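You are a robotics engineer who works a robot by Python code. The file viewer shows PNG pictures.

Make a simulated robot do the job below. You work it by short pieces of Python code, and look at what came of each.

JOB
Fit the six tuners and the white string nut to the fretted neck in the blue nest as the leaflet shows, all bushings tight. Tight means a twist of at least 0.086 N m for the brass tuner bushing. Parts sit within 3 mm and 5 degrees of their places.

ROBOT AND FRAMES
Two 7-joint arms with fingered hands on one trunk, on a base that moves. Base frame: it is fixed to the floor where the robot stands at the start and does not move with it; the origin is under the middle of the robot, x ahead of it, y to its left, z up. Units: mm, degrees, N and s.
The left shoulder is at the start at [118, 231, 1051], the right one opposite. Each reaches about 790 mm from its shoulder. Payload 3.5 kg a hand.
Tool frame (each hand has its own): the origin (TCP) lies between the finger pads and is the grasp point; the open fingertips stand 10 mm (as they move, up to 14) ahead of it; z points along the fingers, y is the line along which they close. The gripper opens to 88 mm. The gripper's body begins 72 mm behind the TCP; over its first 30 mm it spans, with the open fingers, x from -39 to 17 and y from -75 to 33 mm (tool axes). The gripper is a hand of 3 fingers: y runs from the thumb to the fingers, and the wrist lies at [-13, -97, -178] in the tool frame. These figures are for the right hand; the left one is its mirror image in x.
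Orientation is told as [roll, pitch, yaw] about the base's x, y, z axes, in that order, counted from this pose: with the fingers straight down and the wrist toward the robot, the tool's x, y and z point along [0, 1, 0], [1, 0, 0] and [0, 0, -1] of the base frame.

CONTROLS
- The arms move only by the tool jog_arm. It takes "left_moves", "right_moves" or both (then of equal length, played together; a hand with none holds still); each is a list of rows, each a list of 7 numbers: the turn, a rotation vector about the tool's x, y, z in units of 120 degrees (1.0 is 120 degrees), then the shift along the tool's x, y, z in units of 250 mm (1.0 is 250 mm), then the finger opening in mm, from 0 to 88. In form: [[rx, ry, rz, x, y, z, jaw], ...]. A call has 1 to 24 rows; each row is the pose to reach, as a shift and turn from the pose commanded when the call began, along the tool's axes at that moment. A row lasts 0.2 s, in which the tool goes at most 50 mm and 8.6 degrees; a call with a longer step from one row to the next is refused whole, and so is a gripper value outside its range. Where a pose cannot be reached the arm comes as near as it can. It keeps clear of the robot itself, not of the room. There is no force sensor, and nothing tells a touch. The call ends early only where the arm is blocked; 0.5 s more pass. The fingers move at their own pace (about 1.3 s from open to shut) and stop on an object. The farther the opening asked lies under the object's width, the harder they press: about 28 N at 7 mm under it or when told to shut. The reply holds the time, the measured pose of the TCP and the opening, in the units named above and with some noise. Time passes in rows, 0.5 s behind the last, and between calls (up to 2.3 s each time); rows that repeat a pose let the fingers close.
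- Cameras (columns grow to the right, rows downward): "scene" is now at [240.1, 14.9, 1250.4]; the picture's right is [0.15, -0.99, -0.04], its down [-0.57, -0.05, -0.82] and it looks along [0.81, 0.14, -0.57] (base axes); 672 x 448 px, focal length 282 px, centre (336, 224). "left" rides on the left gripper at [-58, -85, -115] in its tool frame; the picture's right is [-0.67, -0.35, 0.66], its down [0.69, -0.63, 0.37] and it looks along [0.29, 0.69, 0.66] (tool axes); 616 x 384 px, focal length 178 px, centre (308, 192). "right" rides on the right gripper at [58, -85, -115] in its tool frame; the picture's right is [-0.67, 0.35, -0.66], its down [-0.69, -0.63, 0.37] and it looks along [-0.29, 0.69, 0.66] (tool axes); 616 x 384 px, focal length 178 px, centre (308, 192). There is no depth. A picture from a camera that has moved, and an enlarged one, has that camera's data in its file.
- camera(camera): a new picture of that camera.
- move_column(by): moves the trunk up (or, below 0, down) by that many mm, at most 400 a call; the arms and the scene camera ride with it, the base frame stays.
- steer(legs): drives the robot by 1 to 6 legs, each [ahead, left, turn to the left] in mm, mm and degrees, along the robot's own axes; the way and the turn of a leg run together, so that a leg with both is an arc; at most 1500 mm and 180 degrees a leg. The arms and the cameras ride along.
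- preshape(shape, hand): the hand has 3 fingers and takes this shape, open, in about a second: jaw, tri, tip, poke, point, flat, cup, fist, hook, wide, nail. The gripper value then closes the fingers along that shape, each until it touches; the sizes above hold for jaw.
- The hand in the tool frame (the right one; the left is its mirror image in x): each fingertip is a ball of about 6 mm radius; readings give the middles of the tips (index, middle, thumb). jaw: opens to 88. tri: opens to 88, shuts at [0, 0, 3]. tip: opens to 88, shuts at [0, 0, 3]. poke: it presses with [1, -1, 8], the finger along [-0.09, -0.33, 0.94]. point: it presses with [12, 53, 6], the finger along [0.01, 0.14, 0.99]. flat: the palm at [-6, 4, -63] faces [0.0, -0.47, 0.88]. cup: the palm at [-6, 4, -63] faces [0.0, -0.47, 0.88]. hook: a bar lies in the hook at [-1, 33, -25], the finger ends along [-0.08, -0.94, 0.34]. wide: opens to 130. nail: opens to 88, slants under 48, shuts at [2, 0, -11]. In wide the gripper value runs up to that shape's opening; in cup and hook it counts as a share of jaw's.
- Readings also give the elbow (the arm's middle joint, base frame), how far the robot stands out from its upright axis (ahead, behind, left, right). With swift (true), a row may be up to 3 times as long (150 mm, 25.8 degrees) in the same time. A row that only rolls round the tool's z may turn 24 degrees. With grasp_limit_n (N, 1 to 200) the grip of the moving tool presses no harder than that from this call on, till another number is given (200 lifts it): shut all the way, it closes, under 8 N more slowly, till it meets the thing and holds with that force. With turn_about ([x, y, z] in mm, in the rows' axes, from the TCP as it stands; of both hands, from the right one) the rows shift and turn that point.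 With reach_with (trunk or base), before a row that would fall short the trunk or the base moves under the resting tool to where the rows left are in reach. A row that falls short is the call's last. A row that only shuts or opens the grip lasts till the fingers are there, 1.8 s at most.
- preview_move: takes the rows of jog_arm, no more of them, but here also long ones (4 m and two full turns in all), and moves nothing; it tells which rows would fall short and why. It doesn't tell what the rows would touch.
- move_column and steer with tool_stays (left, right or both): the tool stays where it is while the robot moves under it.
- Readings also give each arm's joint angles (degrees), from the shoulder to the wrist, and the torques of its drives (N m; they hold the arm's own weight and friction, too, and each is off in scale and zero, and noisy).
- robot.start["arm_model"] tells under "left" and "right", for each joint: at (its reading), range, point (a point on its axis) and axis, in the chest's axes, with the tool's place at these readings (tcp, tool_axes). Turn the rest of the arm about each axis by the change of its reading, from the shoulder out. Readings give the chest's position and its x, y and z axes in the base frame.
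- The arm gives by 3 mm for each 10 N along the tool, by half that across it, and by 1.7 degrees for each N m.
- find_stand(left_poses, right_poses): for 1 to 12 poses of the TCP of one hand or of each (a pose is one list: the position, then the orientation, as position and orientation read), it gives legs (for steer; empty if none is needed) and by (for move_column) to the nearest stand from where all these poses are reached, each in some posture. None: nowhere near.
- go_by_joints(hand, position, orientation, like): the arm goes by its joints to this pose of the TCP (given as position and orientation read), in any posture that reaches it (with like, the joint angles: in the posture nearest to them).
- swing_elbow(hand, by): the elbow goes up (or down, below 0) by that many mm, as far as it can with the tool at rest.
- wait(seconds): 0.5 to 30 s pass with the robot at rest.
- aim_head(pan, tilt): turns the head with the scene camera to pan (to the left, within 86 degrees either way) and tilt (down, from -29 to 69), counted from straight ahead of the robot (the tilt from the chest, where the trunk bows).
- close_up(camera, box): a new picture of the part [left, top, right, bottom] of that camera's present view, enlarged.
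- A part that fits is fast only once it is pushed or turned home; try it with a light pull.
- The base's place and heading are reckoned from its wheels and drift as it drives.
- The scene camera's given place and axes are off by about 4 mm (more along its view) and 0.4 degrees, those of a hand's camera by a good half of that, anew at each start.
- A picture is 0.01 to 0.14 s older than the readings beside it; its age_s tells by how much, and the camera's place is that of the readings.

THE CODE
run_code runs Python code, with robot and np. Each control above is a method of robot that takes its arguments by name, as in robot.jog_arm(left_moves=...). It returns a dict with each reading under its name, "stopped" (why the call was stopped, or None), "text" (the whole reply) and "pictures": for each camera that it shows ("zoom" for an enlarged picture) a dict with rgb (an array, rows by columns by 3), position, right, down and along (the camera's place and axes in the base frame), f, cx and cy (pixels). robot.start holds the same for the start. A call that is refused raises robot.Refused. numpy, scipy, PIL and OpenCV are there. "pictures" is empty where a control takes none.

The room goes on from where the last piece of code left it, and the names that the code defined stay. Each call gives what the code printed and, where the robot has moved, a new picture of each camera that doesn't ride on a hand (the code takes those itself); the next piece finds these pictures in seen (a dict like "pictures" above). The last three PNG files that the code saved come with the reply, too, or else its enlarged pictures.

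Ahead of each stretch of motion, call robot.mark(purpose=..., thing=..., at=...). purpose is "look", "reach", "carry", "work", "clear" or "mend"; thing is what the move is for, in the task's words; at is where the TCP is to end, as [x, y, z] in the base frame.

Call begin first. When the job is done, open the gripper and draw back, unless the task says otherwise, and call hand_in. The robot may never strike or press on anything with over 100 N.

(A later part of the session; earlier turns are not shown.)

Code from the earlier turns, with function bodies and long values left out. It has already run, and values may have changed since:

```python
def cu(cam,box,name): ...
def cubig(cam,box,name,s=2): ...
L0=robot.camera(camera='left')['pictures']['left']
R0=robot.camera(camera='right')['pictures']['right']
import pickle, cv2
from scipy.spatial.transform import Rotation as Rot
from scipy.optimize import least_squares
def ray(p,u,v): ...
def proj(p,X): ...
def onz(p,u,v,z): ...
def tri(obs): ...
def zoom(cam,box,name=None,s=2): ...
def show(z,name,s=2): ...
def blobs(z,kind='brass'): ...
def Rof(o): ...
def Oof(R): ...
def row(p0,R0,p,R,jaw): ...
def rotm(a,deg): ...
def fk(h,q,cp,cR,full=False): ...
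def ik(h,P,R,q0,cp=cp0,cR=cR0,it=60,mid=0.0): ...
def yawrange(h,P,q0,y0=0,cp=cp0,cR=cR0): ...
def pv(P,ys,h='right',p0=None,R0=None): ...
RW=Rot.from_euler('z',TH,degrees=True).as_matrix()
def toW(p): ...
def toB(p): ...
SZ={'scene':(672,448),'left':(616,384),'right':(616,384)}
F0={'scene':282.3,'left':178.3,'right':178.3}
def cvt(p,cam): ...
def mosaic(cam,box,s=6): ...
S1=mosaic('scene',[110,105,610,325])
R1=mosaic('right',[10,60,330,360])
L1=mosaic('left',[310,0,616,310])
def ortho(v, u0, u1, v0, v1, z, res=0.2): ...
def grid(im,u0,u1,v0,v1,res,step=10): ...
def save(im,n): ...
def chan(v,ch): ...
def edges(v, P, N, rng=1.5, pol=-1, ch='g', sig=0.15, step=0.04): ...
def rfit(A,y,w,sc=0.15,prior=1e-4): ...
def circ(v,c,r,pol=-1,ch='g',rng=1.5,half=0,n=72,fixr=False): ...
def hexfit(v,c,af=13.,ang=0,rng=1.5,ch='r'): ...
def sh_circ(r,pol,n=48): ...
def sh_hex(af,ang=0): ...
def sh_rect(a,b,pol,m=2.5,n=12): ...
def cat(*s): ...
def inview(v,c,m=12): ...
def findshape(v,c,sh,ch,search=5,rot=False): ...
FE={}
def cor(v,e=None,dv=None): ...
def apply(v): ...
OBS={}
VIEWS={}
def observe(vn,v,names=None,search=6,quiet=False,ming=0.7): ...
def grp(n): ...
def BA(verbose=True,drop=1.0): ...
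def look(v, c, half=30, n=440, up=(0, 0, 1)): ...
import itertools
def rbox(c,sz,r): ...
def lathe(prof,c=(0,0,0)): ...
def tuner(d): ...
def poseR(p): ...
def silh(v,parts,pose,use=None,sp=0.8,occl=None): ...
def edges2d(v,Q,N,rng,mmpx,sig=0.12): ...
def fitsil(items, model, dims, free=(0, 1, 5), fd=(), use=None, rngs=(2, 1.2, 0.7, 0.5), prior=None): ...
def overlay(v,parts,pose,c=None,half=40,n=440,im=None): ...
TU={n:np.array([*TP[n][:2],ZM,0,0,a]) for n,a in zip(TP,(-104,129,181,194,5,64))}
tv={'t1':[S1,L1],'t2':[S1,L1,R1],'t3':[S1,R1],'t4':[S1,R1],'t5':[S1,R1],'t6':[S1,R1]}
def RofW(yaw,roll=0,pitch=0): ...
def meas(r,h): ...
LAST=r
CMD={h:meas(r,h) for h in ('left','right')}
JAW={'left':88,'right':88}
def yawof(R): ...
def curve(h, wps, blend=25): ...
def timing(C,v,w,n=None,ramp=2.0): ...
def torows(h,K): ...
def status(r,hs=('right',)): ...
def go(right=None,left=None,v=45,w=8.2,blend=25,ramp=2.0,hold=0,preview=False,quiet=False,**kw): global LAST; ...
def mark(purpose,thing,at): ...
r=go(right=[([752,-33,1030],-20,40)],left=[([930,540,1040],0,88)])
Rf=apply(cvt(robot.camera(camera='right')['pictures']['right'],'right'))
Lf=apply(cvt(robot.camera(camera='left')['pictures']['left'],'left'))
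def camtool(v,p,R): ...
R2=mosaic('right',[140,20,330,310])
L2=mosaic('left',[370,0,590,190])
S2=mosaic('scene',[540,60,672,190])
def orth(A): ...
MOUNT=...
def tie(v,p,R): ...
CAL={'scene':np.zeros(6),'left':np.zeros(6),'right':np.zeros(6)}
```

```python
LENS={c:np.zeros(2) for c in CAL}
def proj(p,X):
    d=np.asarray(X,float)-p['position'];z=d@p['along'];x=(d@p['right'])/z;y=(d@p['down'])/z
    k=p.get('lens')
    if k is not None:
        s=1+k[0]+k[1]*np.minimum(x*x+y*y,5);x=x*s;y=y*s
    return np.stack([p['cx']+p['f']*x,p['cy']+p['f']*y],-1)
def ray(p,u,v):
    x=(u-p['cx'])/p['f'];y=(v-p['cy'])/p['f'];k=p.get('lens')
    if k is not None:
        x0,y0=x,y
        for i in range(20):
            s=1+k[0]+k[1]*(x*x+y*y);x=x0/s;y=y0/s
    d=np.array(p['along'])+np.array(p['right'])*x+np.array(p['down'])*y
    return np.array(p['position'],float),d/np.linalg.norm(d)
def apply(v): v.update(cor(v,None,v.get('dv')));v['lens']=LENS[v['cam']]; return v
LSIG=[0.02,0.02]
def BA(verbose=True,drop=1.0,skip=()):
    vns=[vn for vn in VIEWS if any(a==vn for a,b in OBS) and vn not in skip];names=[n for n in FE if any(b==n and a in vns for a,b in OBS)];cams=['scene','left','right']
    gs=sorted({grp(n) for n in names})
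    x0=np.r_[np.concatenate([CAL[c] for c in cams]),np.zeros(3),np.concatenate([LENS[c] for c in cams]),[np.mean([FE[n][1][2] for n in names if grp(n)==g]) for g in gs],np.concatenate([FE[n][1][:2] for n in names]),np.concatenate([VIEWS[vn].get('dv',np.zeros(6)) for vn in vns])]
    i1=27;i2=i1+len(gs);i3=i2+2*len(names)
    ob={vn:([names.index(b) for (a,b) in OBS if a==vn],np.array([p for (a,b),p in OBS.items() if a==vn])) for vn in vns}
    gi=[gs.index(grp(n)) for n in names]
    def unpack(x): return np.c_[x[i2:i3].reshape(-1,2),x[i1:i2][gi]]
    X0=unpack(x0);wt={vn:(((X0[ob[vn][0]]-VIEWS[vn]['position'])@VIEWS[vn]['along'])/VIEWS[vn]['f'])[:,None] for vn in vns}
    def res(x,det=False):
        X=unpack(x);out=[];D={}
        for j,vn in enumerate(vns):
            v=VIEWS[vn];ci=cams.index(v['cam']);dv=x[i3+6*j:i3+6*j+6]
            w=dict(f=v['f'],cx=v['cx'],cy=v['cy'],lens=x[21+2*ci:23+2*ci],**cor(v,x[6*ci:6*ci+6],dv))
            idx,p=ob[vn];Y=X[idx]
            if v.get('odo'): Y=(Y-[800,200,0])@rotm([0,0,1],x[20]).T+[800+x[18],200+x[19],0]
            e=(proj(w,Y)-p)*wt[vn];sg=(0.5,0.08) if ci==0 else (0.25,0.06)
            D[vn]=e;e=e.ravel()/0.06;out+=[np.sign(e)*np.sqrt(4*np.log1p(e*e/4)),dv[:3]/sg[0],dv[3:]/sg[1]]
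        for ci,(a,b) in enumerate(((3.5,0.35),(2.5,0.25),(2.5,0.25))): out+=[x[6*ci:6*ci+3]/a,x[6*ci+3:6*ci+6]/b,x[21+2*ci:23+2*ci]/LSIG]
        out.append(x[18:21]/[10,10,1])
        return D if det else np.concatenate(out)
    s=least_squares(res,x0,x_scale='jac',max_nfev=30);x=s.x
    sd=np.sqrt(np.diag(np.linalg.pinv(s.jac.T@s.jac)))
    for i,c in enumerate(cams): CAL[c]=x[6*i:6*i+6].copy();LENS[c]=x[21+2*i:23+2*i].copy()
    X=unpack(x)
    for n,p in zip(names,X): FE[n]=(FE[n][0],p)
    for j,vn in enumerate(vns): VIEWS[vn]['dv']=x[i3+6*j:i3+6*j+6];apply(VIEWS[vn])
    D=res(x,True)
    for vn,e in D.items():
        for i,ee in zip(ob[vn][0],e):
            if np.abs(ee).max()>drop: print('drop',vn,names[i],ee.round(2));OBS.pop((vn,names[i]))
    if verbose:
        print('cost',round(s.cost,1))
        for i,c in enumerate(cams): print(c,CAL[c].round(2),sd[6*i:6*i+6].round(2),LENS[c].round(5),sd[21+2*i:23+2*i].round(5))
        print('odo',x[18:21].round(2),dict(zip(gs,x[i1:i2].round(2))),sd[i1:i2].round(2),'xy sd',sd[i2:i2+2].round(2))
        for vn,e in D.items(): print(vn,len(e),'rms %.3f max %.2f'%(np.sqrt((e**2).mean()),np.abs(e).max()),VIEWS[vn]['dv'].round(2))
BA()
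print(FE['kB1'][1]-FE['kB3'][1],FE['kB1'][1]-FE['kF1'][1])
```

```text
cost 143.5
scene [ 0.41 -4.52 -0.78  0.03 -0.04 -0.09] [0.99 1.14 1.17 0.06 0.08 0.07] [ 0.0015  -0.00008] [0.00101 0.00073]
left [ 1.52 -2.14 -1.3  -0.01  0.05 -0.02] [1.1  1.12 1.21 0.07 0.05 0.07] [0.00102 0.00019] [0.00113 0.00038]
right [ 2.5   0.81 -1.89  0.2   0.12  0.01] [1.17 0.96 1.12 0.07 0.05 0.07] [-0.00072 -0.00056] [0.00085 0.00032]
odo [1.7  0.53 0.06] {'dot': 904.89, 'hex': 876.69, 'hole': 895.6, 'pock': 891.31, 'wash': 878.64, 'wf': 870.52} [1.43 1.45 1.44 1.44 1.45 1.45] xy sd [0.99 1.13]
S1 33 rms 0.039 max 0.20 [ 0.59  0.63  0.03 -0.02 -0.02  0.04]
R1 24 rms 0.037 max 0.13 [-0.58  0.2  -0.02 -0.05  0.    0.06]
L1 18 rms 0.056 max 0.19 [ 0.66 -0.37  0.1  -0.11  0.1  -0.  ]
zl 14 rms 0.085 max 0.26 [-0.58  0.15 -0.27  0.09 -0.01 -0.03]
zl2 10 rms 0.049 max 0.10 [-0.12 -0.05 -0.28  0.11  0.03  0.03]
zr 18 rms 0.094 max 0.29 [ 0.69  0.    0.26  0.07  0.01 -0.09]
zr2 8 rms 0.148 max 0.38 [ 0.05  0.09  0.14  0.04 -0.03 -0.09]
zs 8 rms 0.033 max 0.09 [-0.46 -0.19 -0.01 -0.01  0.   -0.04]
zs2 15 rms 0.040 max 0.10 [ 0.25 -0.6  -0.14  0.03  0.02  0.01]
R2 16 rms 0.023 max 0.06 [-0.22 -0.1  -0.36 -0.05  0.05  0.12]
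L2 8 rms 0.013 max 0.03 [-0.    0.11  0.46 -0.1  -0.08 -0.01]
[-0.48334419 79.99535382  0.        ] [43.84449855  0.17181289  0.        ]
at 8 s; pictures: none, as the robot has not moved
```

```python
LSIG=[1e-5,1e-5]
for c in LENS: LENS[c]=np.zeros(2)
SH={'hex':(sh_hex(13.0),'r'),'wash':(cat(sh_circ(8.5,-1),sh_circ(4.65,1)),'g'),'dot':(sh_circ(3.05,-1),'g'),'hole':(sh_circ(5.15,-1),'rb'),'pock':(sh_rect(24.4,20.4,1),'b')}
for vn in ('S1','R1','L1','R2','L2'): observe(vn,VIEWS[vn],search=2,quiet=True)
OLD=('zl','zl2','zr','zr2','zs','zs2')
BA(skip=OLD)
TD=dict(L=24,W=20,H=12,r=2.0,pr=3.0,ph=41.8,bx=33,bz=7.5,bl=14.1,bw=19.1,bh=5.5,br=2.7,cr=4.6)
def refit(n,vs,ref=S1):
    ZM=FE['wf2'][1][2]-1.5
    p=TU[n].copy()
    if abs(p[2]-ZM)>1:
        a=np.array(p[:3])-ref['position'];p[:3]=ref['position']+a*(ZM-ref['position'][2])/a[2]
    p[2]=ZM
    ps,_,e=fitsil([(p,vs)],tuner,TD,free=(0,1,2,5),use=(0,1,2),rngs=(4,3,2,1.2,0.7,0.5));TU[n]=ps[0];print(n,ps[0].round(2),e)
tv['t5']=[S1,R1,R2];tv['t6']=[S1,R1,R2];tv['t4']=[S1,R1,R2]
for n in TU: refit(n,tv[n])
ims=[overlay(S1,tuner(TD),TU[n]) for n in TU];save(np.vstack([np.hstack(ims[:3]),np.hstack(ims[3:])]),'o1.png')
```

```text
cost 17.7
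scene [-1.44 -4.24  2.21  0.03  0.02  0.01] [1.11 1.3  1.45 0.1  0.09 0.1 ] [ 0. -0.] [0.00001 0.00001]
left [ 1.14 -2.97  1.45  0.02  0.26  0.09] [1.39 1.24 1.36 0.1  0.08 0.08] [ 0. -0.] [0.00001 0.00001]
right [ 0.19  1.5  -1.05  0.16  0.15  0.06] [1.29 1.13 1.3  0.08 0.07 0.08] [-0. -0.] [0.00001 0.00001]
odo [-0. -0. -0.] {'dot': 902.95, 'hex': 874.94, 'hole': 893.73, 'pock': 889.52, 'wash': 876.59, 'wf': 868.67} [1.71 1.68 1.73 1.7  1.68 1.68] xy sd [1.23 1.24]
S1 33 rms 0.019 max 0.05 [ 0.1   0.02  0.02 -0.   -0.   -0.  ]
R1 24 rms 0.027 max 0.10 [ 0.04  0.1   0.21  0.01 -0.03 -0.03]
L1 18 rms 0.019 max 0.08 [ 0.09 -0.17 -0.25  0.01  0.04  0.02]
R2 16 rms 0.022 max 0.06 [-0.09 -0.08 -0.21 -0.    0.02  0.03]
L2 8 rms 0.010 max 0.02 [-0.07  0.14  0.24 -0.02 -0.03 -0.03]
t1 [ 730.83  485.91  867.1     0.      0.   -104.61] 0.058
t2 [754.71 290.89 867.15   0.     0.   129.33] 0.063
t3 [726.06 137.18 867.01   0.     0.   180.65] 0.056
t4 [748.85  82.12 867.17   0.     0.   193.32] 0.067
t5 [750.17 -27.91 866.88   0.     0.     8.01] 0.075
t6 [ 722.62 -125.86  866.9     0.      0.     68.2 ] 0.091
at 8 s; pictures: o1.png
```

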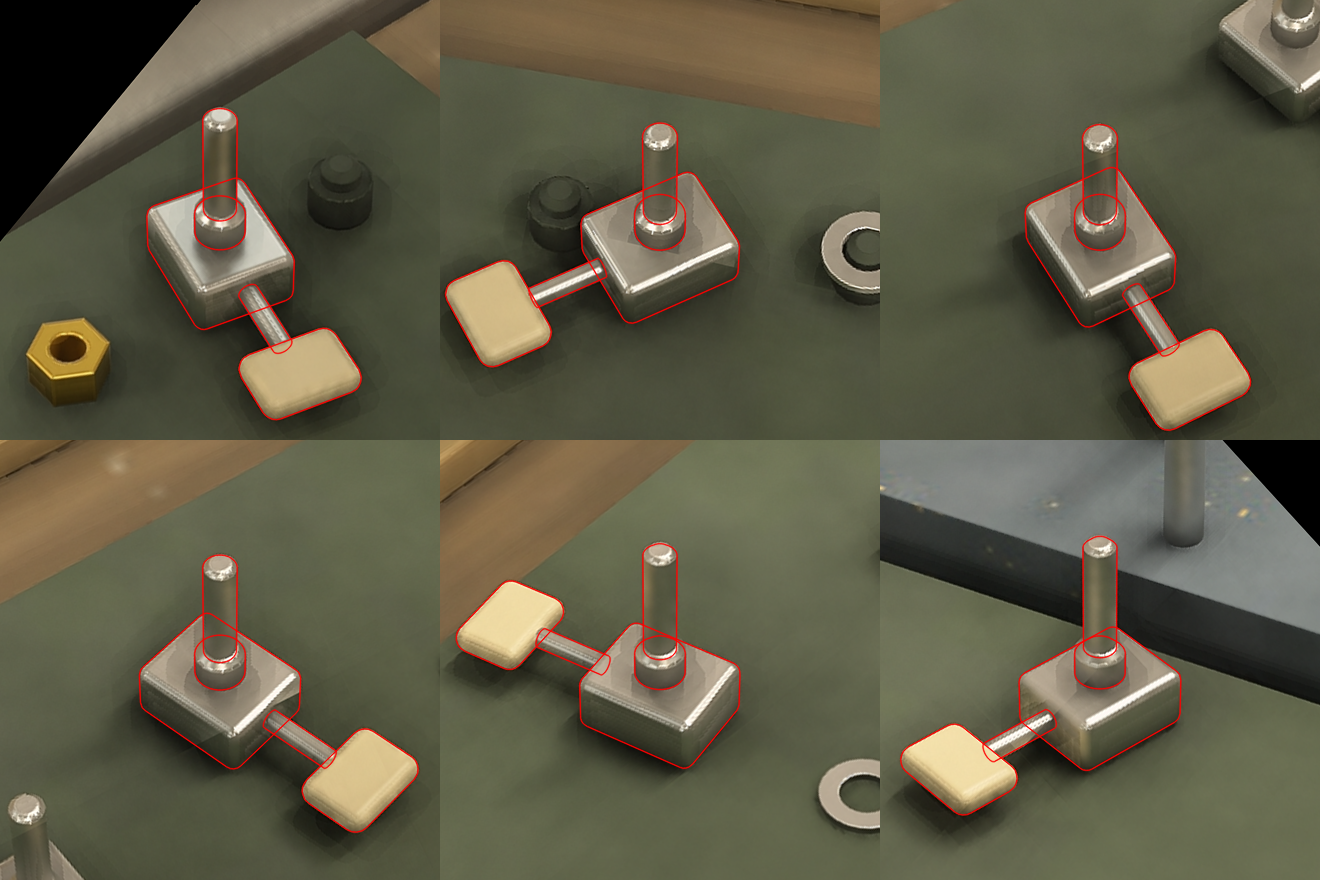

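```python
def hand(h,box=None,s=6):
    v=mosaic(h,box,s) if box is not None else cvt(robot.camera(camera=h)['pictures'][h],h)
    return tie(v,*meas(LAST,h))
def boxof(h,pts,m=8):
    W,H=SZ[h]
    if h=='scene': v=dict(S1,f=S1['f']/6,cx=W/2,cy=H/2)
    else: v=tie(dict(cam=h,f=F0[h],cx=W/2,cy=H/2,position=np.zeros(3),right=np.zeros(3),down=np.zeros(3),along=np.zeros(3)),*meas(LAST,h))
    p=proj(v,np.array(pts,float));l,t=np.floor(p.min(0)-m);r_,b=np.ceil(p.max(0)+m)
    return [max(0,l),max(0,t),min(W,r_),min(H,b)]
def cube(c,a,b=None,zz=None):
    b=a if b is None else b;zz=a if zz is None else zz
    return [np.array(c)+np.array(s)*[a,b,zz] for s in itertools.product((1,-1),repeat=3)]
def scene(pts,m=6): return apply(mosaic('scene',boxof('scene',pts,m)))
p=TU['t5']
r=go(right=[([p[0],p[1],930],-20,22)],v=30);print(r['right_fingertips'])
R3=hand('right',[60,70,360,340]);show(R3,'R.png',0.75)
observe('R3',R3,search=4);BA(skip=OLD)
```

```text
right t 9.1 p [747.87 -27.62 932.7 ] yaw -20.1 err [-2.3   0.29  2.7 ] [ 0.19 -0.07 -0.15] open 19.1 
[[6.8, 14.4, 3.4], [-6.7, 15.5, 3.2], [-0.3, -12.2, 2.0]]
R3 wf2 [-0.4 -0.5] {'grow': -0.06, 'ang': 0.0, 'rms': 0.02, 'good': 1.0, 'w': 165.6} 
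R3 wf3 [-0.52 -0.49] {'grow': -0.15, 'ang': 0.0, 'rms': 0.03, 'good': 1.0, 'w': 270.7} 
R3 hB1 [-0.62 -0.7 ] {'grow': -0.08, 'ang': 0.0, 'rms': 0.04, 'good': 1.0, 'w': 20.0} 
R3 hB2 [-0.7  -0.68] {'grow': -0.07, 'ang': 0.0, 'rms': 0.05, 'good': 1.0, 'w': 18.4} 
R3 hB3 [-0.57 -0.66] {'grow': -0.06, 'ang': 0.0, 'rms': 0.05, 'good': 1.0, 'w': 15.9} 
R3 hF1 [-0.52 -0.63] {'grow': 0.01, 'ang': 0.0, 'rms': 0.03, 'good': 1.0, 'w': 27.2} 
R3 hF2 [-0.49 -0.62] {'grow': 0.01, 'ang': 0.0, 'rms': 0.04, 'good': 1.0, 'w': 27.0} 
R3 hF3 [-0.52 -0.62] {'grow': -0.05, 'ang': 0.0, 'rms': 0.03, 'good': 1.0, 'w': 22.5} 
R3 kB1 [-0.67 -0.64] {'grow': -0.13, 'ang': 0.0, 'rms': 0.03, 'good': 0.75, 'w': 52.8} 
R3 kB2 [-0.75 -0.6 ] {'grow': -0.09, 'ang': 0.0, 'rms': 0.03, 'good': 0.75, 'w': 51.3} 
R3 kB3 [-0.68 -0.61] {'grow': -0.01, 'ang': 0.0, 'rms': 0.04, 'good': 0.94, 'w': 49.0} 
R3 kF1 [-0.64 -0.6 ] {'grow': -0.13, 'ang': 0.0, 'rms': 0.03, 'good': 0.77, 'w': 62.0} 
R3 kF2 [-0.65 -0.6 ] {'grow': -0.1, 'ang': 0.0, 'rms': 0.04, 'good': 0.85, 'w': 59.7} 
R3 kF3 [-0.92  2.58] {'grow': -0.26, 'ang': 0.0, 'rms': 0.08, 'good': 0.23, 'w': 3.1} REJ
cost 24.1
scene [-1.76 -3.83  1.89  0.02  0.03  0.02] [1.06 1.27 1.43 0.1  0.09 0.1 ] [ 0. -0.] [0.00001 0.00001]
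left [ 1.06 -2.41  1.32  0.02  0.27  0.09] [1.35 1.21 1.3  0.09 0.07 0.07] [ 0. -0.] [0.00001 0.00001]
right [-0.13  1.47 -1.44  0.15  0.13  0.05] [1.28 1.07 1.27 0.08 0.06 0.08] [-0.  0.] [0.00001 0.00001]
odo [-0.  0.  0.] {'dot': 902.78, 'hex': 874.78, 'hole': 893.64, 'pock': 889.26, 'wash': 876.42, 'wf': 868.49} [1.66 1.64 1.67 1.65 1.64 1.64] xy sd [1.13 1.15]
S1 33 rms 0.021 max 0.06 [ 0.09  0.03  0.02 -0.   -0.   -0.  ]
R1 24 rms 0.035 max 0.15 [ 0.02  0.07  0.19  0.   -0.03 -0.04]
L1 18 rms 0.019 max 0.07 [ 0.07 -0.15 -0.23  0.01  0.04  0.02]
R2 16 rms 0.018 max 0.05 [-0.25 -0.29 -0.2  -0.01  0.02  0.02]
L2 8 rms 0.009 max 0.02 [-0.05  0.13  0.22 -0.01 -0.03 -0.03]
R3 13 rms 0.030 max 0.07 [ 0.2   0.23  0.01  0.02 -0.01  0.02]
at 9 s; pictures: scene, R.png
```

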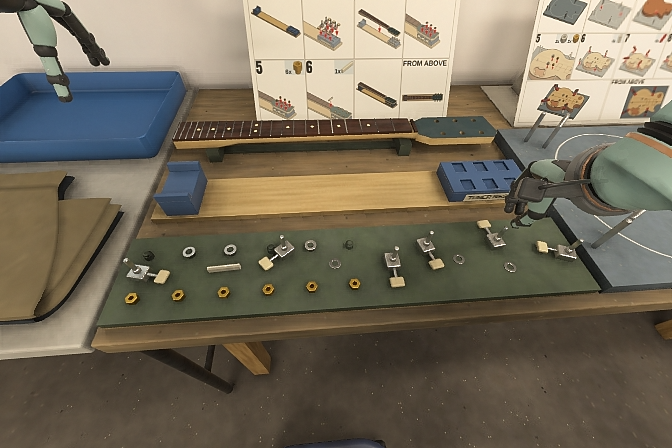

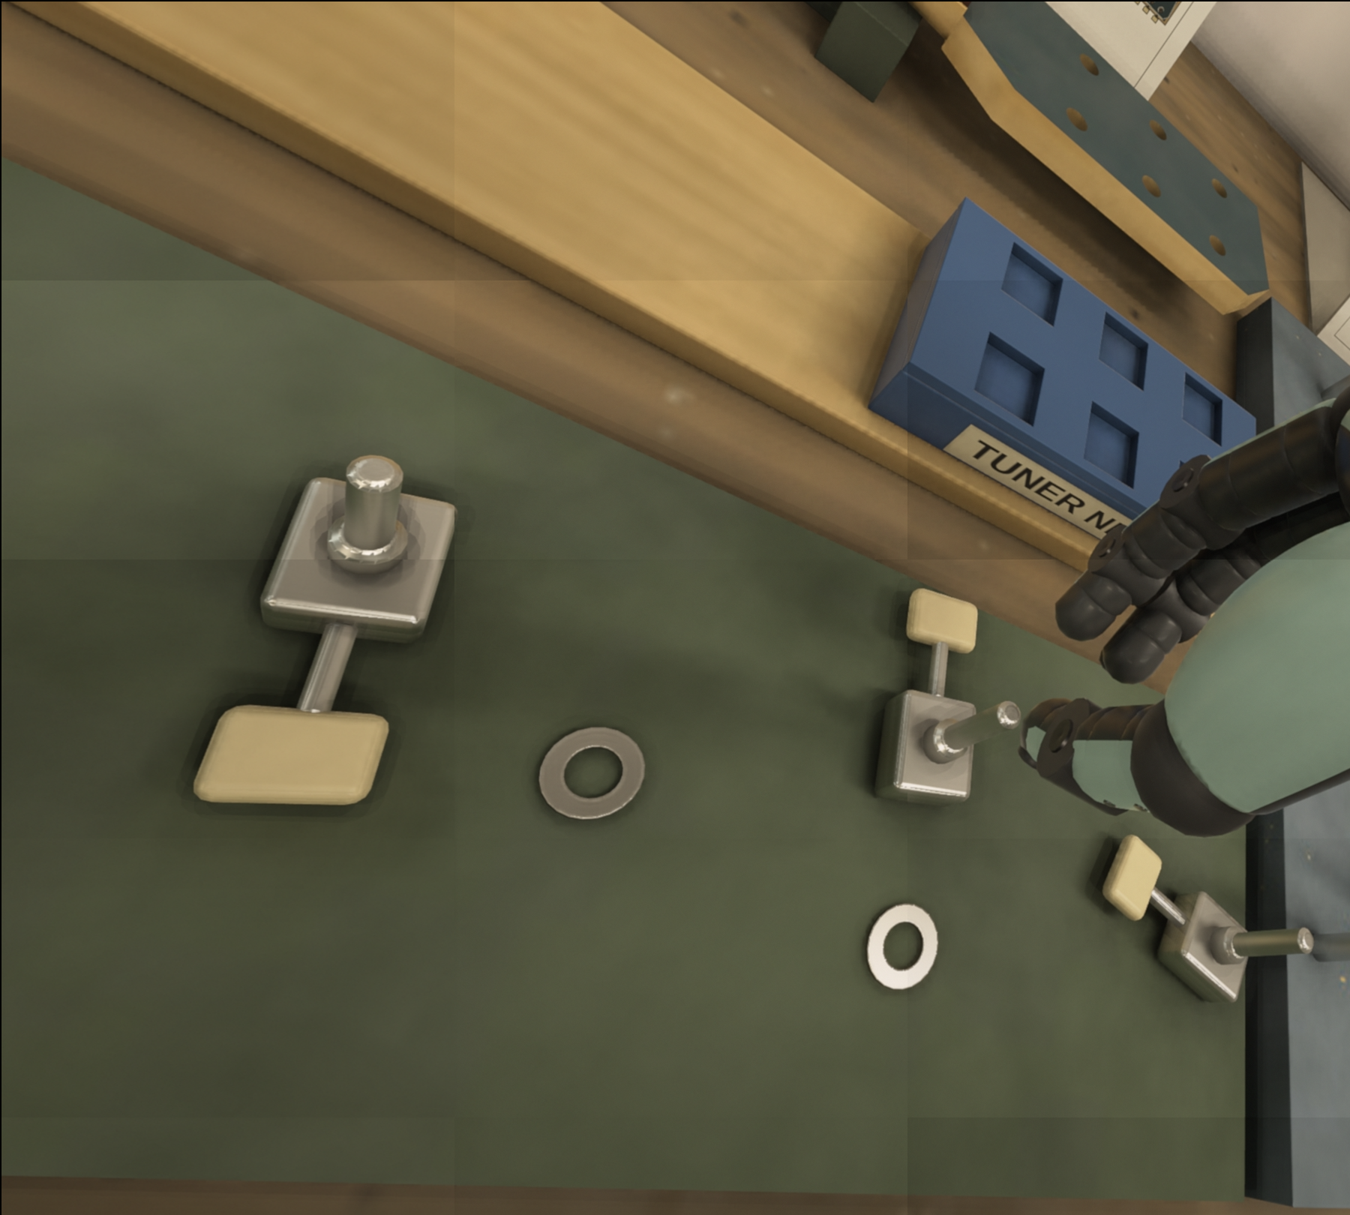

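```python
def tipsW(h='right',r=None):
    r=r or LAST;p,R=meas(r,h);return np.array(r[h+'_fingertips'])@R.T+p
def drawballs(lv,C,rad=6,im=None,col=(0,255,0)):
    im=lv['rgb'].copy() if im is None else im
    for c in C:
        q=proj(lv,c)-0.5;rr=rad*lv['f']/np.linalg.norm(c-lv['position'])
        cv2.circle(im,tuple((q*16).astype(int).tolist()),int(rr*16),col,1,cv2.LINE_AA,4)
    return im
def bright(im,g=0.6): return (255*(im/255.)**g).astype(np.uint8)
pT=meas(LAST,'right')[0]
S3=scene(cube(pT-[0,0,20],45,45,50)+cube(FE['wf2'][1],10)+cube(FE['kB1'][1],15)+cube(FE['hB3'][1],8))
observe('S3',S3,search=2)
ims=[]
for v in (R3,S3):
    lv=look(v,pT-[0,0,5],35,700);lv['rgb']=bright(lv['rgb']);ims.append(drawballs(lv,tipsW()))
save(np.hstack(ims),'o1.png')
```

```text
S3 wf2 [-0.16 -0.02] {'grow': -0.04, 'ang': 0.0, 'rms': 0.03, 'good': 1.0, 'w': 214.5} 
S3 wf3 [-0.13  0.02] {'grow': -0.05, 'ang': 0.0, 'rms': 0.04, 'good': 1.0, 'w': 238.3} 
S3 hB2 [-0.16  0.02] {'grow': 0.02, 'ang': 0.0, 'rms': 0.03, 'good': 1.0, 'w': 26.7} 
S3 hB3 [-0.17 -0.06] {'grow': 0.04, 'ang': 0.0, 'rms': 0.03, 'good': 1.0, 'w': 27.9} 
S3 hF2 [-0.22 -0.03] {'grow': 0.05, 'ang': 0.0, 'rms': 0.03, 'good': 1.0, 'w': 38.9} 
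S3 hF3 [-0.2  -0.02] {'grow': 0.02, 'ang': 0.0, 'rms': 0.03, 'good': 1.0, 'w': 33.2} 
S3 kB1 [-0.09 -0.04] {'grow': -0.13, 'ang': 0.0, 'rms': 0.04, 'good': 0.9, 'w': 84.4} 
S3 kB2 [-0.12 -0.01] {'grow': -0.1, 'ang': 0.0, 'rms': 0.05, 'good': 0.96, 'w': 86.6} 
S3 kB3 [-0.1 -0. ] {'grow': -0.09, 'ang': 0.0, 'rms': 0.04, 'good': 1.0, 'w': 92.6} 
S3 kF1 [-0.13 -0.03] {'grow': -0.12, 'ang': 0.0, 'rms': 0.04, 'good': 1.0, 'w': 93.8} 
S3 kF2 [-0.13 -0.  ] {'grow': -0.11, 'ang': 0.0, 'rms': 0.04, 'good': 0.98, 'w': 99.3} 
S3 kF3 [-0.16  0.01] {'grow': -0.12, 'ang': 0.0, 'rms': 0.04, 'good': 0.56, 'w': 55.4} REJ
at 9 s; pictures: o1.png
```

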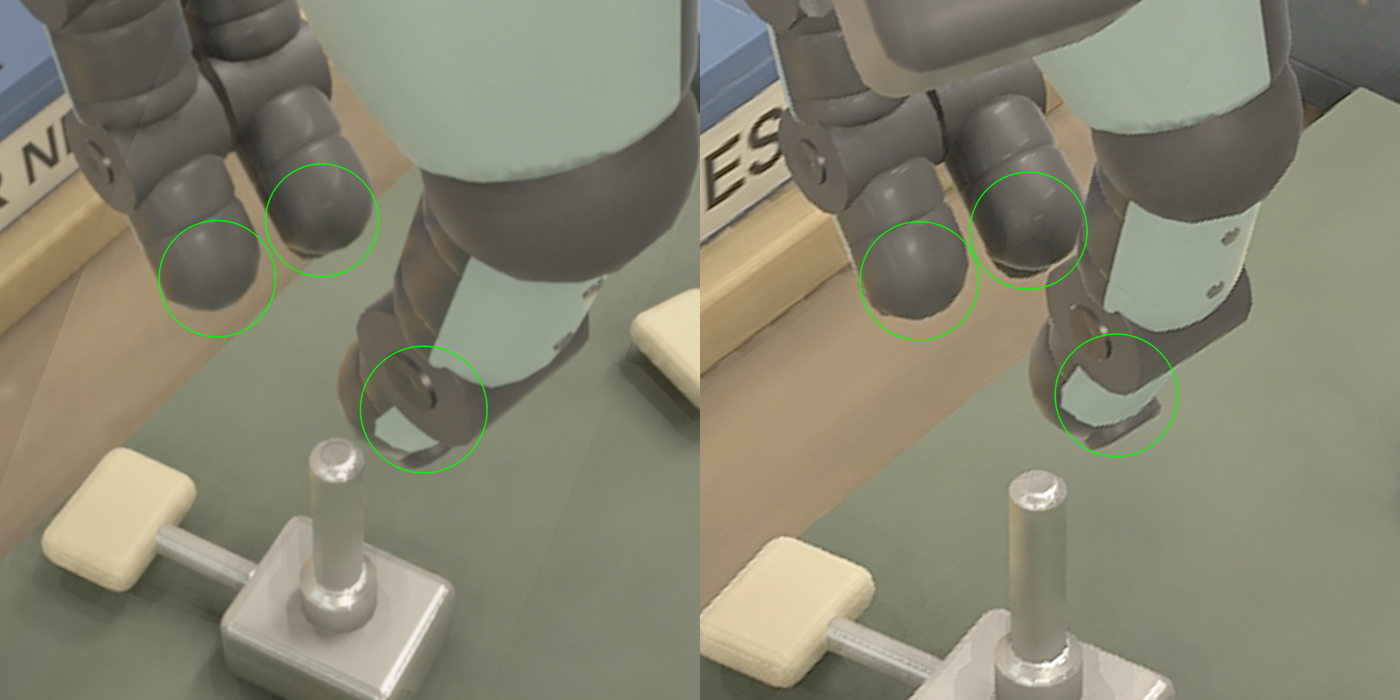

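```python
def err(h='right'):
    p,R=meas(LAST,h);return p-CMD[h][0],Rot.from_matrix(R@CMD[h][1].T).as_rotvec(degrees=True)
refit('t5',[S1,R1,R2,R3,S3])
ZM=FE['wf2'][1][2]-1.5
p=TU['t5'];tgt=np.array([p[0],p[1],p[2]+34])-RofW(-20)@[0,0.7,0]
b=err()[0]
r=go(right=[(tgt-b+[0,0,14],None,None),(tgt-b,None,18)],v=10,blend=6);print(r['right_fingertips'],meas(r,'right')[0]-tgt)
def snap(c,half=40,h='right',sc=True):
    v=hand(h,boxof(h,cube(c,half*0.75),2))
    s=scene(cube(c,half*0.75),2) if sc else None
    return v,s
Rg,Sg=snap(p[:3]+[5,0,22])
ims=[]
for v in (Rg,Sg):
    lv=look(v,tgt-[0,0,8],35,700);lv['rgb']=bright(lv['rgb']);ims.append(drawballs(lv,tipsW()))
save(np.hstack(ims),'o1.png')
```

```text
t5 [749.72 -27.79 866.65   0.     0.     8.05] 0.074
right t 10.4 p [749.02 -28.82 900.4 ] yaw -20.1 err [-2.35 -0.98  2.45] [ 0.19 -0.07 -0.15] open 17.1 
[[6.2, 15.7, 3.9], [-6.7, 15.5, 3.2], [0.7, -16.4, 3.5]] [-0.0483222  -1.27058328 -0.24926448]
at 10 s; pictures: scene, o1.png
```

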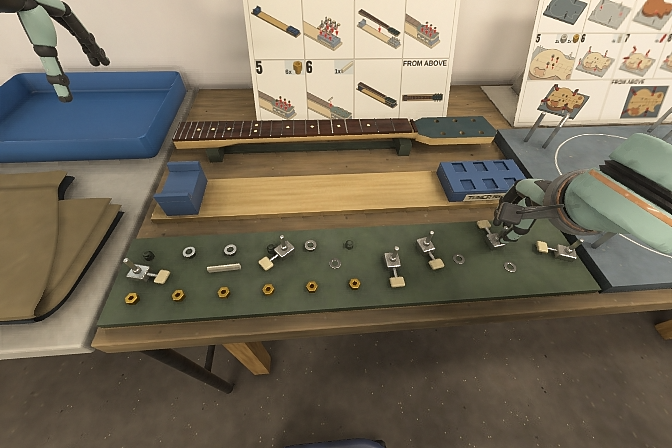

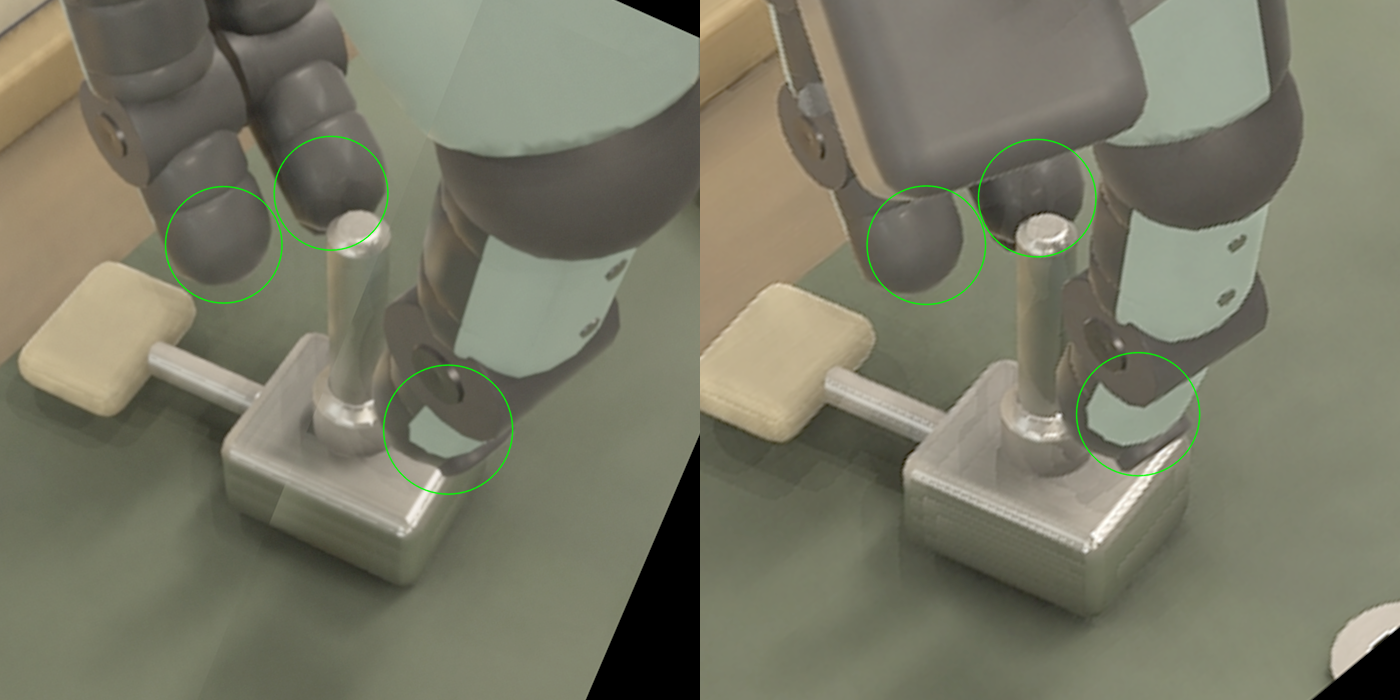

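```python
for v in (R3,Rg,S3,Sg):
    ps,_,e=fitsil([(TU['t5'],[v])],tuner,TD,free=(0,1,5),use=(0,1,2),rngs=(2,1.2,0.7,0.5));print((ps[0]-TU['t5']).round(2),e)
for v in (R2,R3,Rg):
    print((v['given']['position']-v['raw']['position'])@v['tcp'][1])
print(LAST['text'])
```

```text
[ 0.07 -0.04  0.    0.    0.    0.02] 0.061
[-0.38 -1.5   0.    0.    0.   -0.04] 0.065
[-0.14  0.    0.    0.    0.   -0.03] 0.056
[-0.05 -0.11  0.    0.    0.    0.12] 0.064
[-2.27672093 -0.38985839  0.39381232]
[-0.81878792  0.4838621   0.4989021 ]
[0.46420223 0.87749514 1.50338669]
time: 10.4
left_position: [1014.2, 354.5, 1042.6]
left_orientation: [0.0, 0.1, -10.6]
left_opening: 87.7
left_shape: jaw
left_fingertips: [[-4.5, 48.6, 1.5], [9.2, 49.9, 3.0], [0.6, -49.6, 1.3]]
left_joint angles: [95.6, 73.1, -44.9, 89.6, 107.5, -105.4, 70.2]
left_joint torques: [12.05, 5.41, 5.01, -0.37, -0.11, 0.24, 0.06]
left_elbow: [738.9, 570.5, 1096.2]
right_position: [730.2, -169.3, 900.4]
right_orientation: [0.2, 0.0, -31.0]
right_opening: 17.1
right_shape: tri
right_fingertips: [[6.2, 15.7, 3.9], [-6.7, 15.5, 3.2], [0.7, -16.4, 3.5]]
right_joint angles: [106.6, 98.3, -84.4, 143.8, -144.7, 94.6, -113.2]
right_joint torques: [7.87, 1.12, 5.25, -0.72, -0.48, -0.24, 0.07]
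right_elbow: [457.8, -349.3, 1134.5]
right joints allow a turn about the tool's z of: [330.0, -50.0]
trunk travel left (down, up): [-125.0, 330.0]
robot x, y, heading: [338.6, 184.2, -10.9]
stands out: [698.0, 261.0, 522.0, 575.0]
chest position: [394.9, 178.0, 1036.9]
chest axes: [[0.9419, -0.1774, -0.2854], [0.1851, 0.9827, 0.0001], [0.2804, -0.0529, 0.9584]]
head pan, tilt: [-5.0, 35.9]
at 10 s; pictures: none, as the robot has not moved
```

```python
def grip(j,h='right',lim=None,n=1):
    global LAST
    kw={} if lim is None else dict(grasp_limit_n=lim)
    r=robot.jog_arm(**{h+'_moves':[[0,0,0,0,0,0,float(j)]]*n},**kw);LAST=r;JAW[h]=j;status(r,(h,));print(r[h+'_fingertips']);return r
r=grip(0,lim=10)
Rg2,Sg2=snap(p[:3]+[5,0,22])
for v in (Rg2,Sg2):
    ps,_,e=fitsil([(TU['t5'],[v])],tuner,TD,free=(0,1,3,4,5),use=(0,1,2),rngs=(3,2,1.2,0.7,0.5));print((ps[0]-TU['t5']).round(2),e)
ims=[]
for v in (Rg2,Sg2):
    lv=look(v,tgt-[0,0,8],35,700);lv['rgb']=bright(lv['rgb']);ims.append(drawballs(lv,tipsW()))
save(np.hstack(ims),'o1.png')
```

```text
right t 11.5 p [749.13 -28.9  900.4 ] yaw -20.1 err [-2.23 -1.06  2.45] [ 0.19 -0.07 -0.15] open 0.0 
[[6.0, -0.9, 2.7], [-6.7, 4.0, 2.5], [-0.3, -3.3, 1.9]]
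[ 0.93 -0.3   0.   19.75  8.96 -3.65] 0.088
[ 1.2   0.2   0.   11.15  7.03 -2.39] 0.096
at 11 s; pictures: scene, o1.png
```

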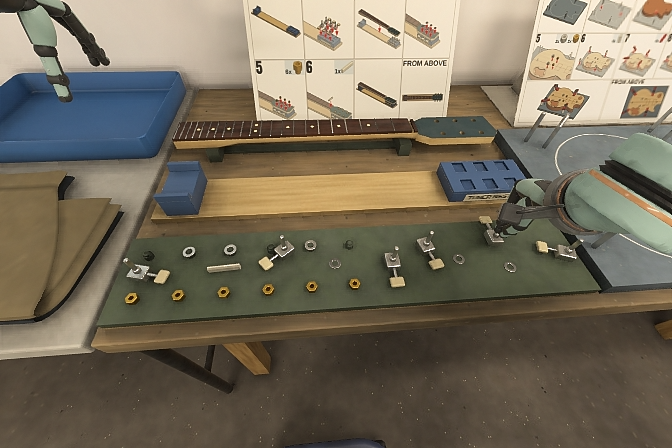

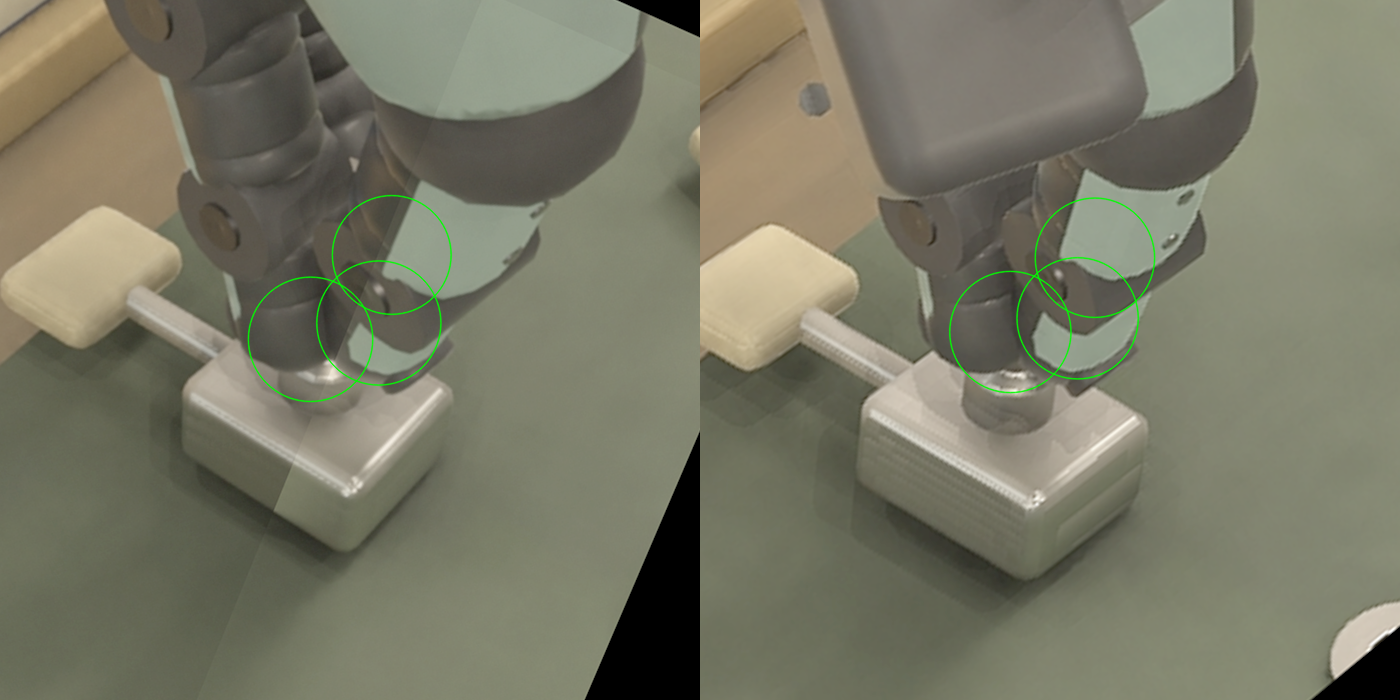

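```python
def occmask(v,thr=62):
    a=cv2.GaussianBlur(v['rgb'],(0,0),2).astype(int);mx=a.max(2);mn=a.min(2)
    dark=(mx<thr)&(mx-mn<9)
    teal=(a[...,1]-a[...,0]>8)&(a[...,1]>95)&(a[...,2]>a[...,0]-12)&(a[...,2]<a[...,1])
    m=cv2.morphologyEx((dark|teal).astype(np.uint8),cv2.MORPH_OPEN,np.ones((7,7)))
    return cv2.dilate(m,np.ones((9,9)))>0
for v in (Rg2,): v['dv']=np.array([0.45,1.46,0,0,0,0]);apply(v)
best=None
for rx,ry in ((10,5),(15,8),(5,5),(10,0)):
    p0=TU['t5']+[0,0,2,rx,ry,0]
    ps,_,e=fitsil([(p0,[Rg2,Sg2])],tuner,TD,free=range(6),use=(0,2,4),rngs=(4,3,2,1.2,0.7,0.5));print((ps[0]-TU['t5']).round(2),e)
    if best is None or e<best[0]:best=(e,ps[0])
save(np.hstack([bright(overlay(v,tuner(TD),best[1],half=40,n=700)) for v in (Rg2,Sg2)]),'o1.png')
pp=best[1];top=pp[:3]+poseR(pp)@[0,0,31];pT,RT=meas(LAST,'right');print((top-pT-[0.45,1.46,0])@RT)
```

```text
[-4.57  4.03  5.44 18.98 10.53 -3.83] 0.099
[  4.51  -1.69  -3.18   6.67  20.25 -15.18] 0.111
[  4.36  -0.02  -1.42  12.43  19.2  -14.64] 0.107
[-2.83  0.26  1.03  6.68 -3.8  -6.04] 0.086
[-5.12843384 -3.02211146  1.97753975]
at 11 s; pictures: o1.png
```

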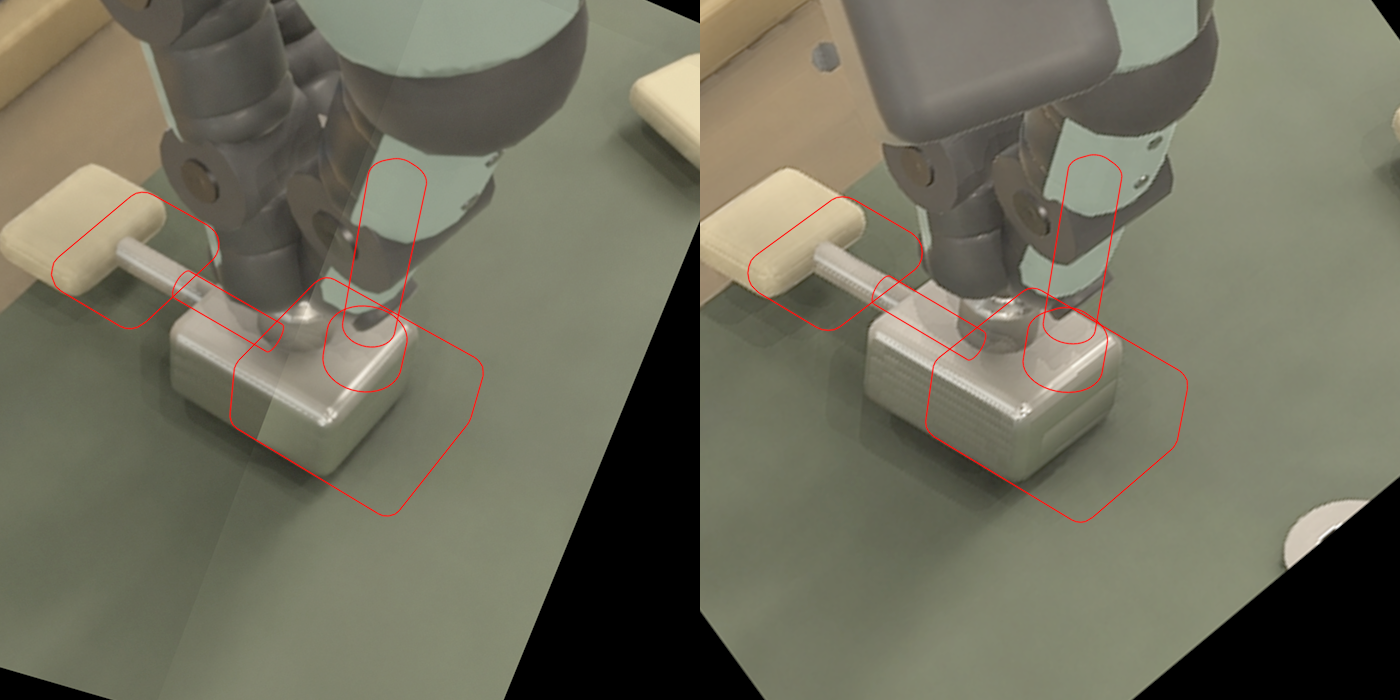

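```python
def score(v,parts,pose,use):
    S,mm=silh(v,parts,pose,use,occl=v.get('occl'));o,w=edges2d(v,S[:,4:6],S[:,6:8],0.5,mm)
    return float((np.clip(w/40,0,1)*(np.abs(o)<0.25)).mean())
res_=[]
for d in ([4,0,0,0,0,0],[6,0,0,0,0,0],[4,0,1,0,5,0],[3,1,1,5,5,0],[5,-2,0,0,0,0],[4,0,1,0,-5,0]):
    ps,_,e=fitsil([(TU['t5']+d,[Rg2,Sg2])],tuner,TD,free=(0,1,5),use=(0,2),rngs=(3,2))
    ps,_,e=fitsil([(ps[0],[Rg2,Sg2])],tuner,TD,free=range(6),use=(0,2,4),rngs=(2,1.2,0.7,0.5))
    sc=[score(v,tuner(TD),ps[0],(0,2)) for v in (Rg2,Sg2)];print((ps[0]-TU['t5']).round(2),e,sc);res_.append((sum(sc),ps[0]))
pp=max(res_,key=lambda x:x[0])[1]
save(np.hstack([bright(overlay(v,tuner(TD),pp,half=40,n=700)) for v in (Rg2,Sg2)]),'o1.png')
top=pp[:3]+poseR(pp)@[0,0,31];print((top-pT-[0.45,1.46,0])@RT)
```

```text
[ 6.18  0.54  1.46  7.22 -1.81 -7.02] 0.077 [0.7976571040576504, 0.8642967511106422]
[ 6.18  0.55  1.46  7.23 -1.81 -7.02] 0.077 [0.7976715263243646, 0.8642684321712564]
[ 6.18  0.54  1.46  7.21 -1.8  -7.02] 0.077 [0.7976591437093673, 0.8643103697141749]
[ 6.19  0.54  1.45  7.22 -1.81 -7.02] 0.077 [0.7999421513657416, 0.8642819192674425]
[ 6.18  0.54  1.46  7.21 -1.81 -7.02] 0.077 [0.7976429389945922, 0.8643042451069678]
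[ 6.18  0.54  1.46  7.2  -1.81 -7.03] 0.077 [0.7976437717676162, 0.864317710256135]
[-1.63008668  6.37918434  1.55648678]
at 11 s; pictures: o1.png
```

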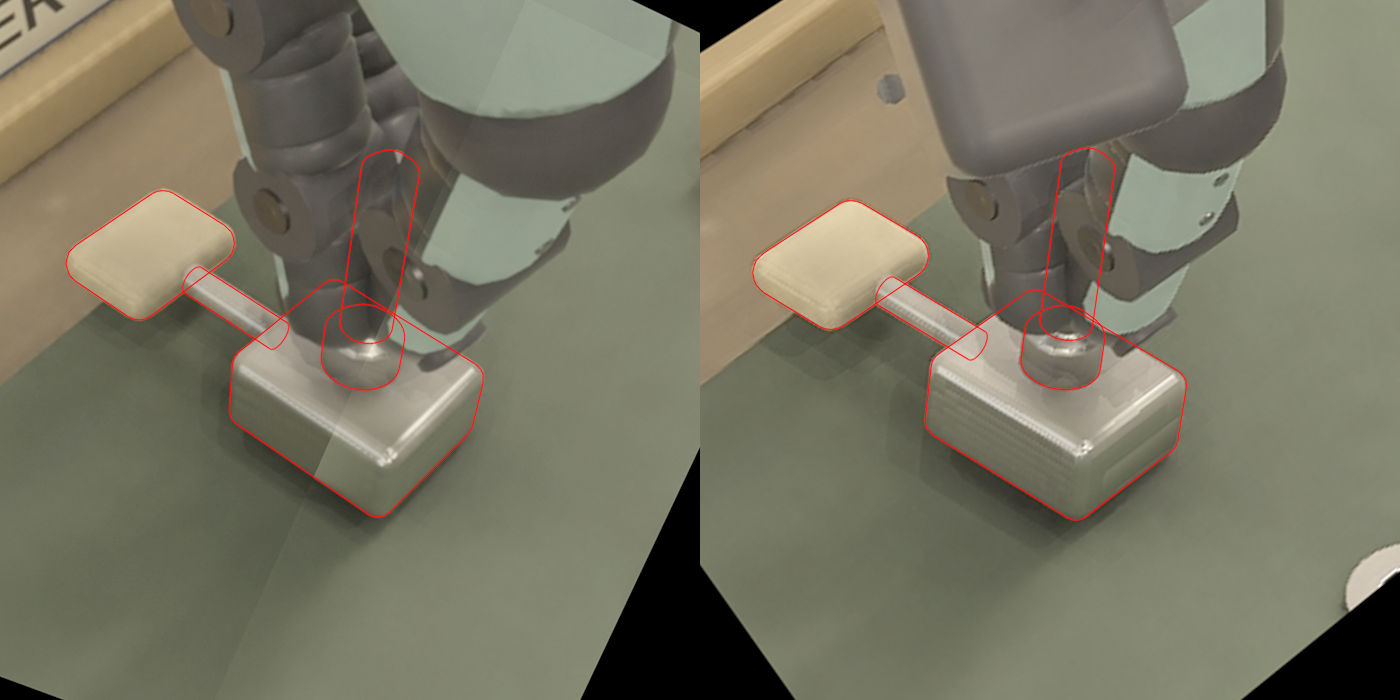

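```python
mark('mend','tuner',tgt)
r=grip(12,lim=6)
Rg3,Sg3=snap(pp[:3]+[5,0,18])
Rg3['dv']=np.array([0.45,1.46,0,0,0,0]);apply(Rg3)
def fittuner(vs,p0,starts=((0,0,0,0,0,0),),free=range(6),use=(0,1,2,4)):
    out=[]
    for d in starts:
        ps,_,e=fitsil([(np.array(p0)+d,vs)],tuner,TD,free=(0,1,5),use=(0,2),rngs=(3,2))
        ps,_,e=fitsil([(ps[0],vs)],tuner,TD,free=free,use=use,rngs=(2,1.2,0.7,0.5))
        out.append((np.mean([score(v,tuner(TD),ps[0],(0,2)) for v in vs]),e,ps[0]))
    b=max(out,key=lambda x:x[0]);print('tuner',b[2].round(2),'score %.2f'%b[0],b[1]);return b[2]
p3=fittuner([Rg3,Sg3],pp,starts=([0]*6,[4,-1,0,0,0,0],[0,0,-1.4,-7,2,0],[-4,0,-1.4,-7,2,0]))
save(np.hstack([bright(overlay(v,tuner(TD),p3,half=40,n=700)) for v in (Rg3,Sg3)]),'o1.png')
top=p3[:3]+poseR(p3)@[0,0,31];print((top-pT-[0.45,1.46,0])@RT)
```

```text
right t 12.5 p [749.02 -28.82 900.5 ] yaw -20.1 err [-2.35 -0.98  2.55] [ 0.19 -0.07 -0.15] open 10.4 
[[7.2, 11.8, 2.8], [-7.9, 11.5, 3.0], [0.2, -11.5, 3.0]]
tuner [759.77 -32.07 857.84   1.97   0.06  -0.03] score 0.23 0.088
[-1.86865232 11.55698365 11.56819567]
at 12 s; pictures: scene, o1.png
```

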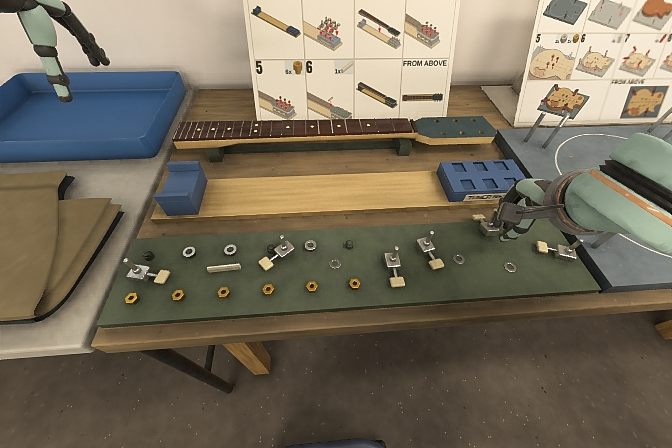

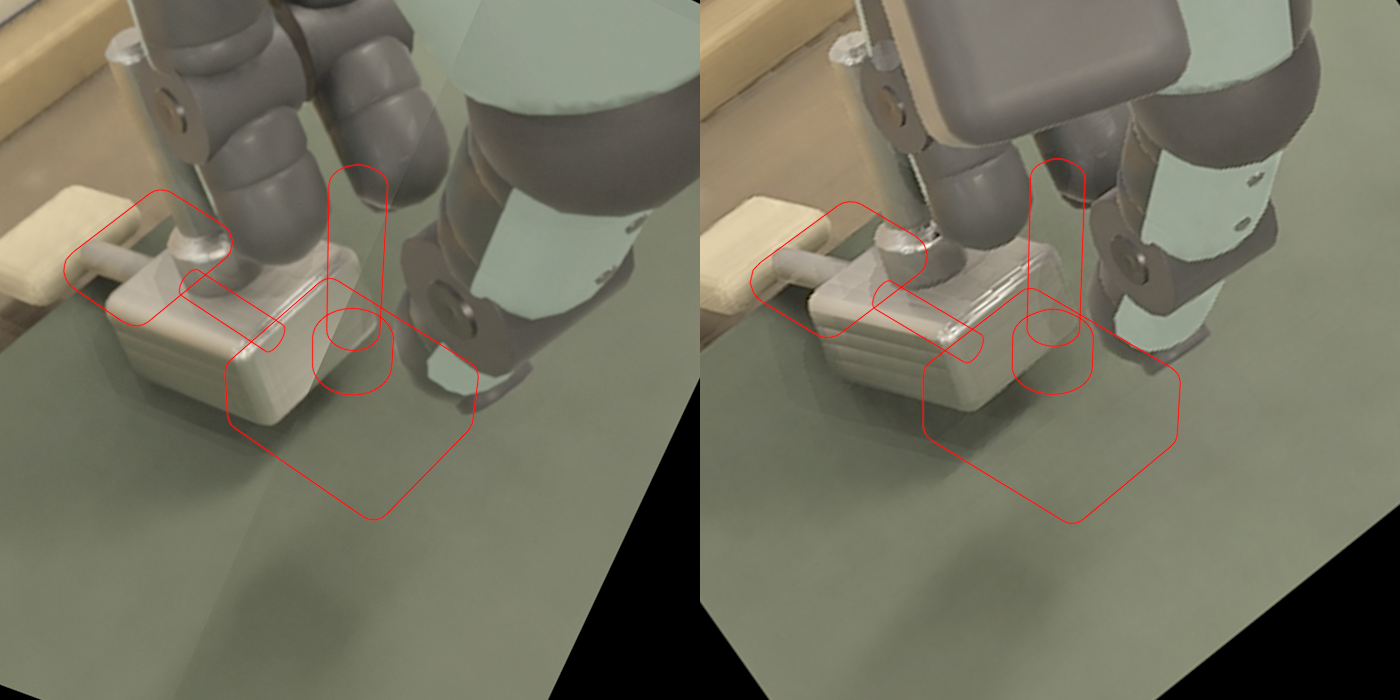

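```python
c=np.array([772,-28,885.])
Rg4,Sg4=snap(c,50);Rg4['dv']=np.array([0.45,1.46,0,0,0,0]);apply(Rg4)
st_=[[du,dv,0,0,ry,dy] for du in (-4,0,4) for dv in (-3,2) for ry in (0,-6) for dy in (0,)]
p3=fittuner([Rg4,Sg4],[767,-26,871,0,22,3],starts=st_)
save(np.hstack([bright(overlay(v,tuner(TD),p3,half=45,n=700)) for v in (Rg4,Sg4)]),'o1.png')
for hgt in (20,31,42):
    top=p3[:3]+poseR(p3)@[0,0,hgt];print((top-pT-[0.45,1.46,0])@RT)
```

```text
tuner [768.58 -25.96 871.05   0.43  20.43   0.02] score 0.80 0.083
[10.1655233  23.92482672 10.64274078]
[11.44821    27.55756818  0.33944498]
[12.73089671 31.19030963 -9.96385082]
at 12 s; pictures: o1.png
```

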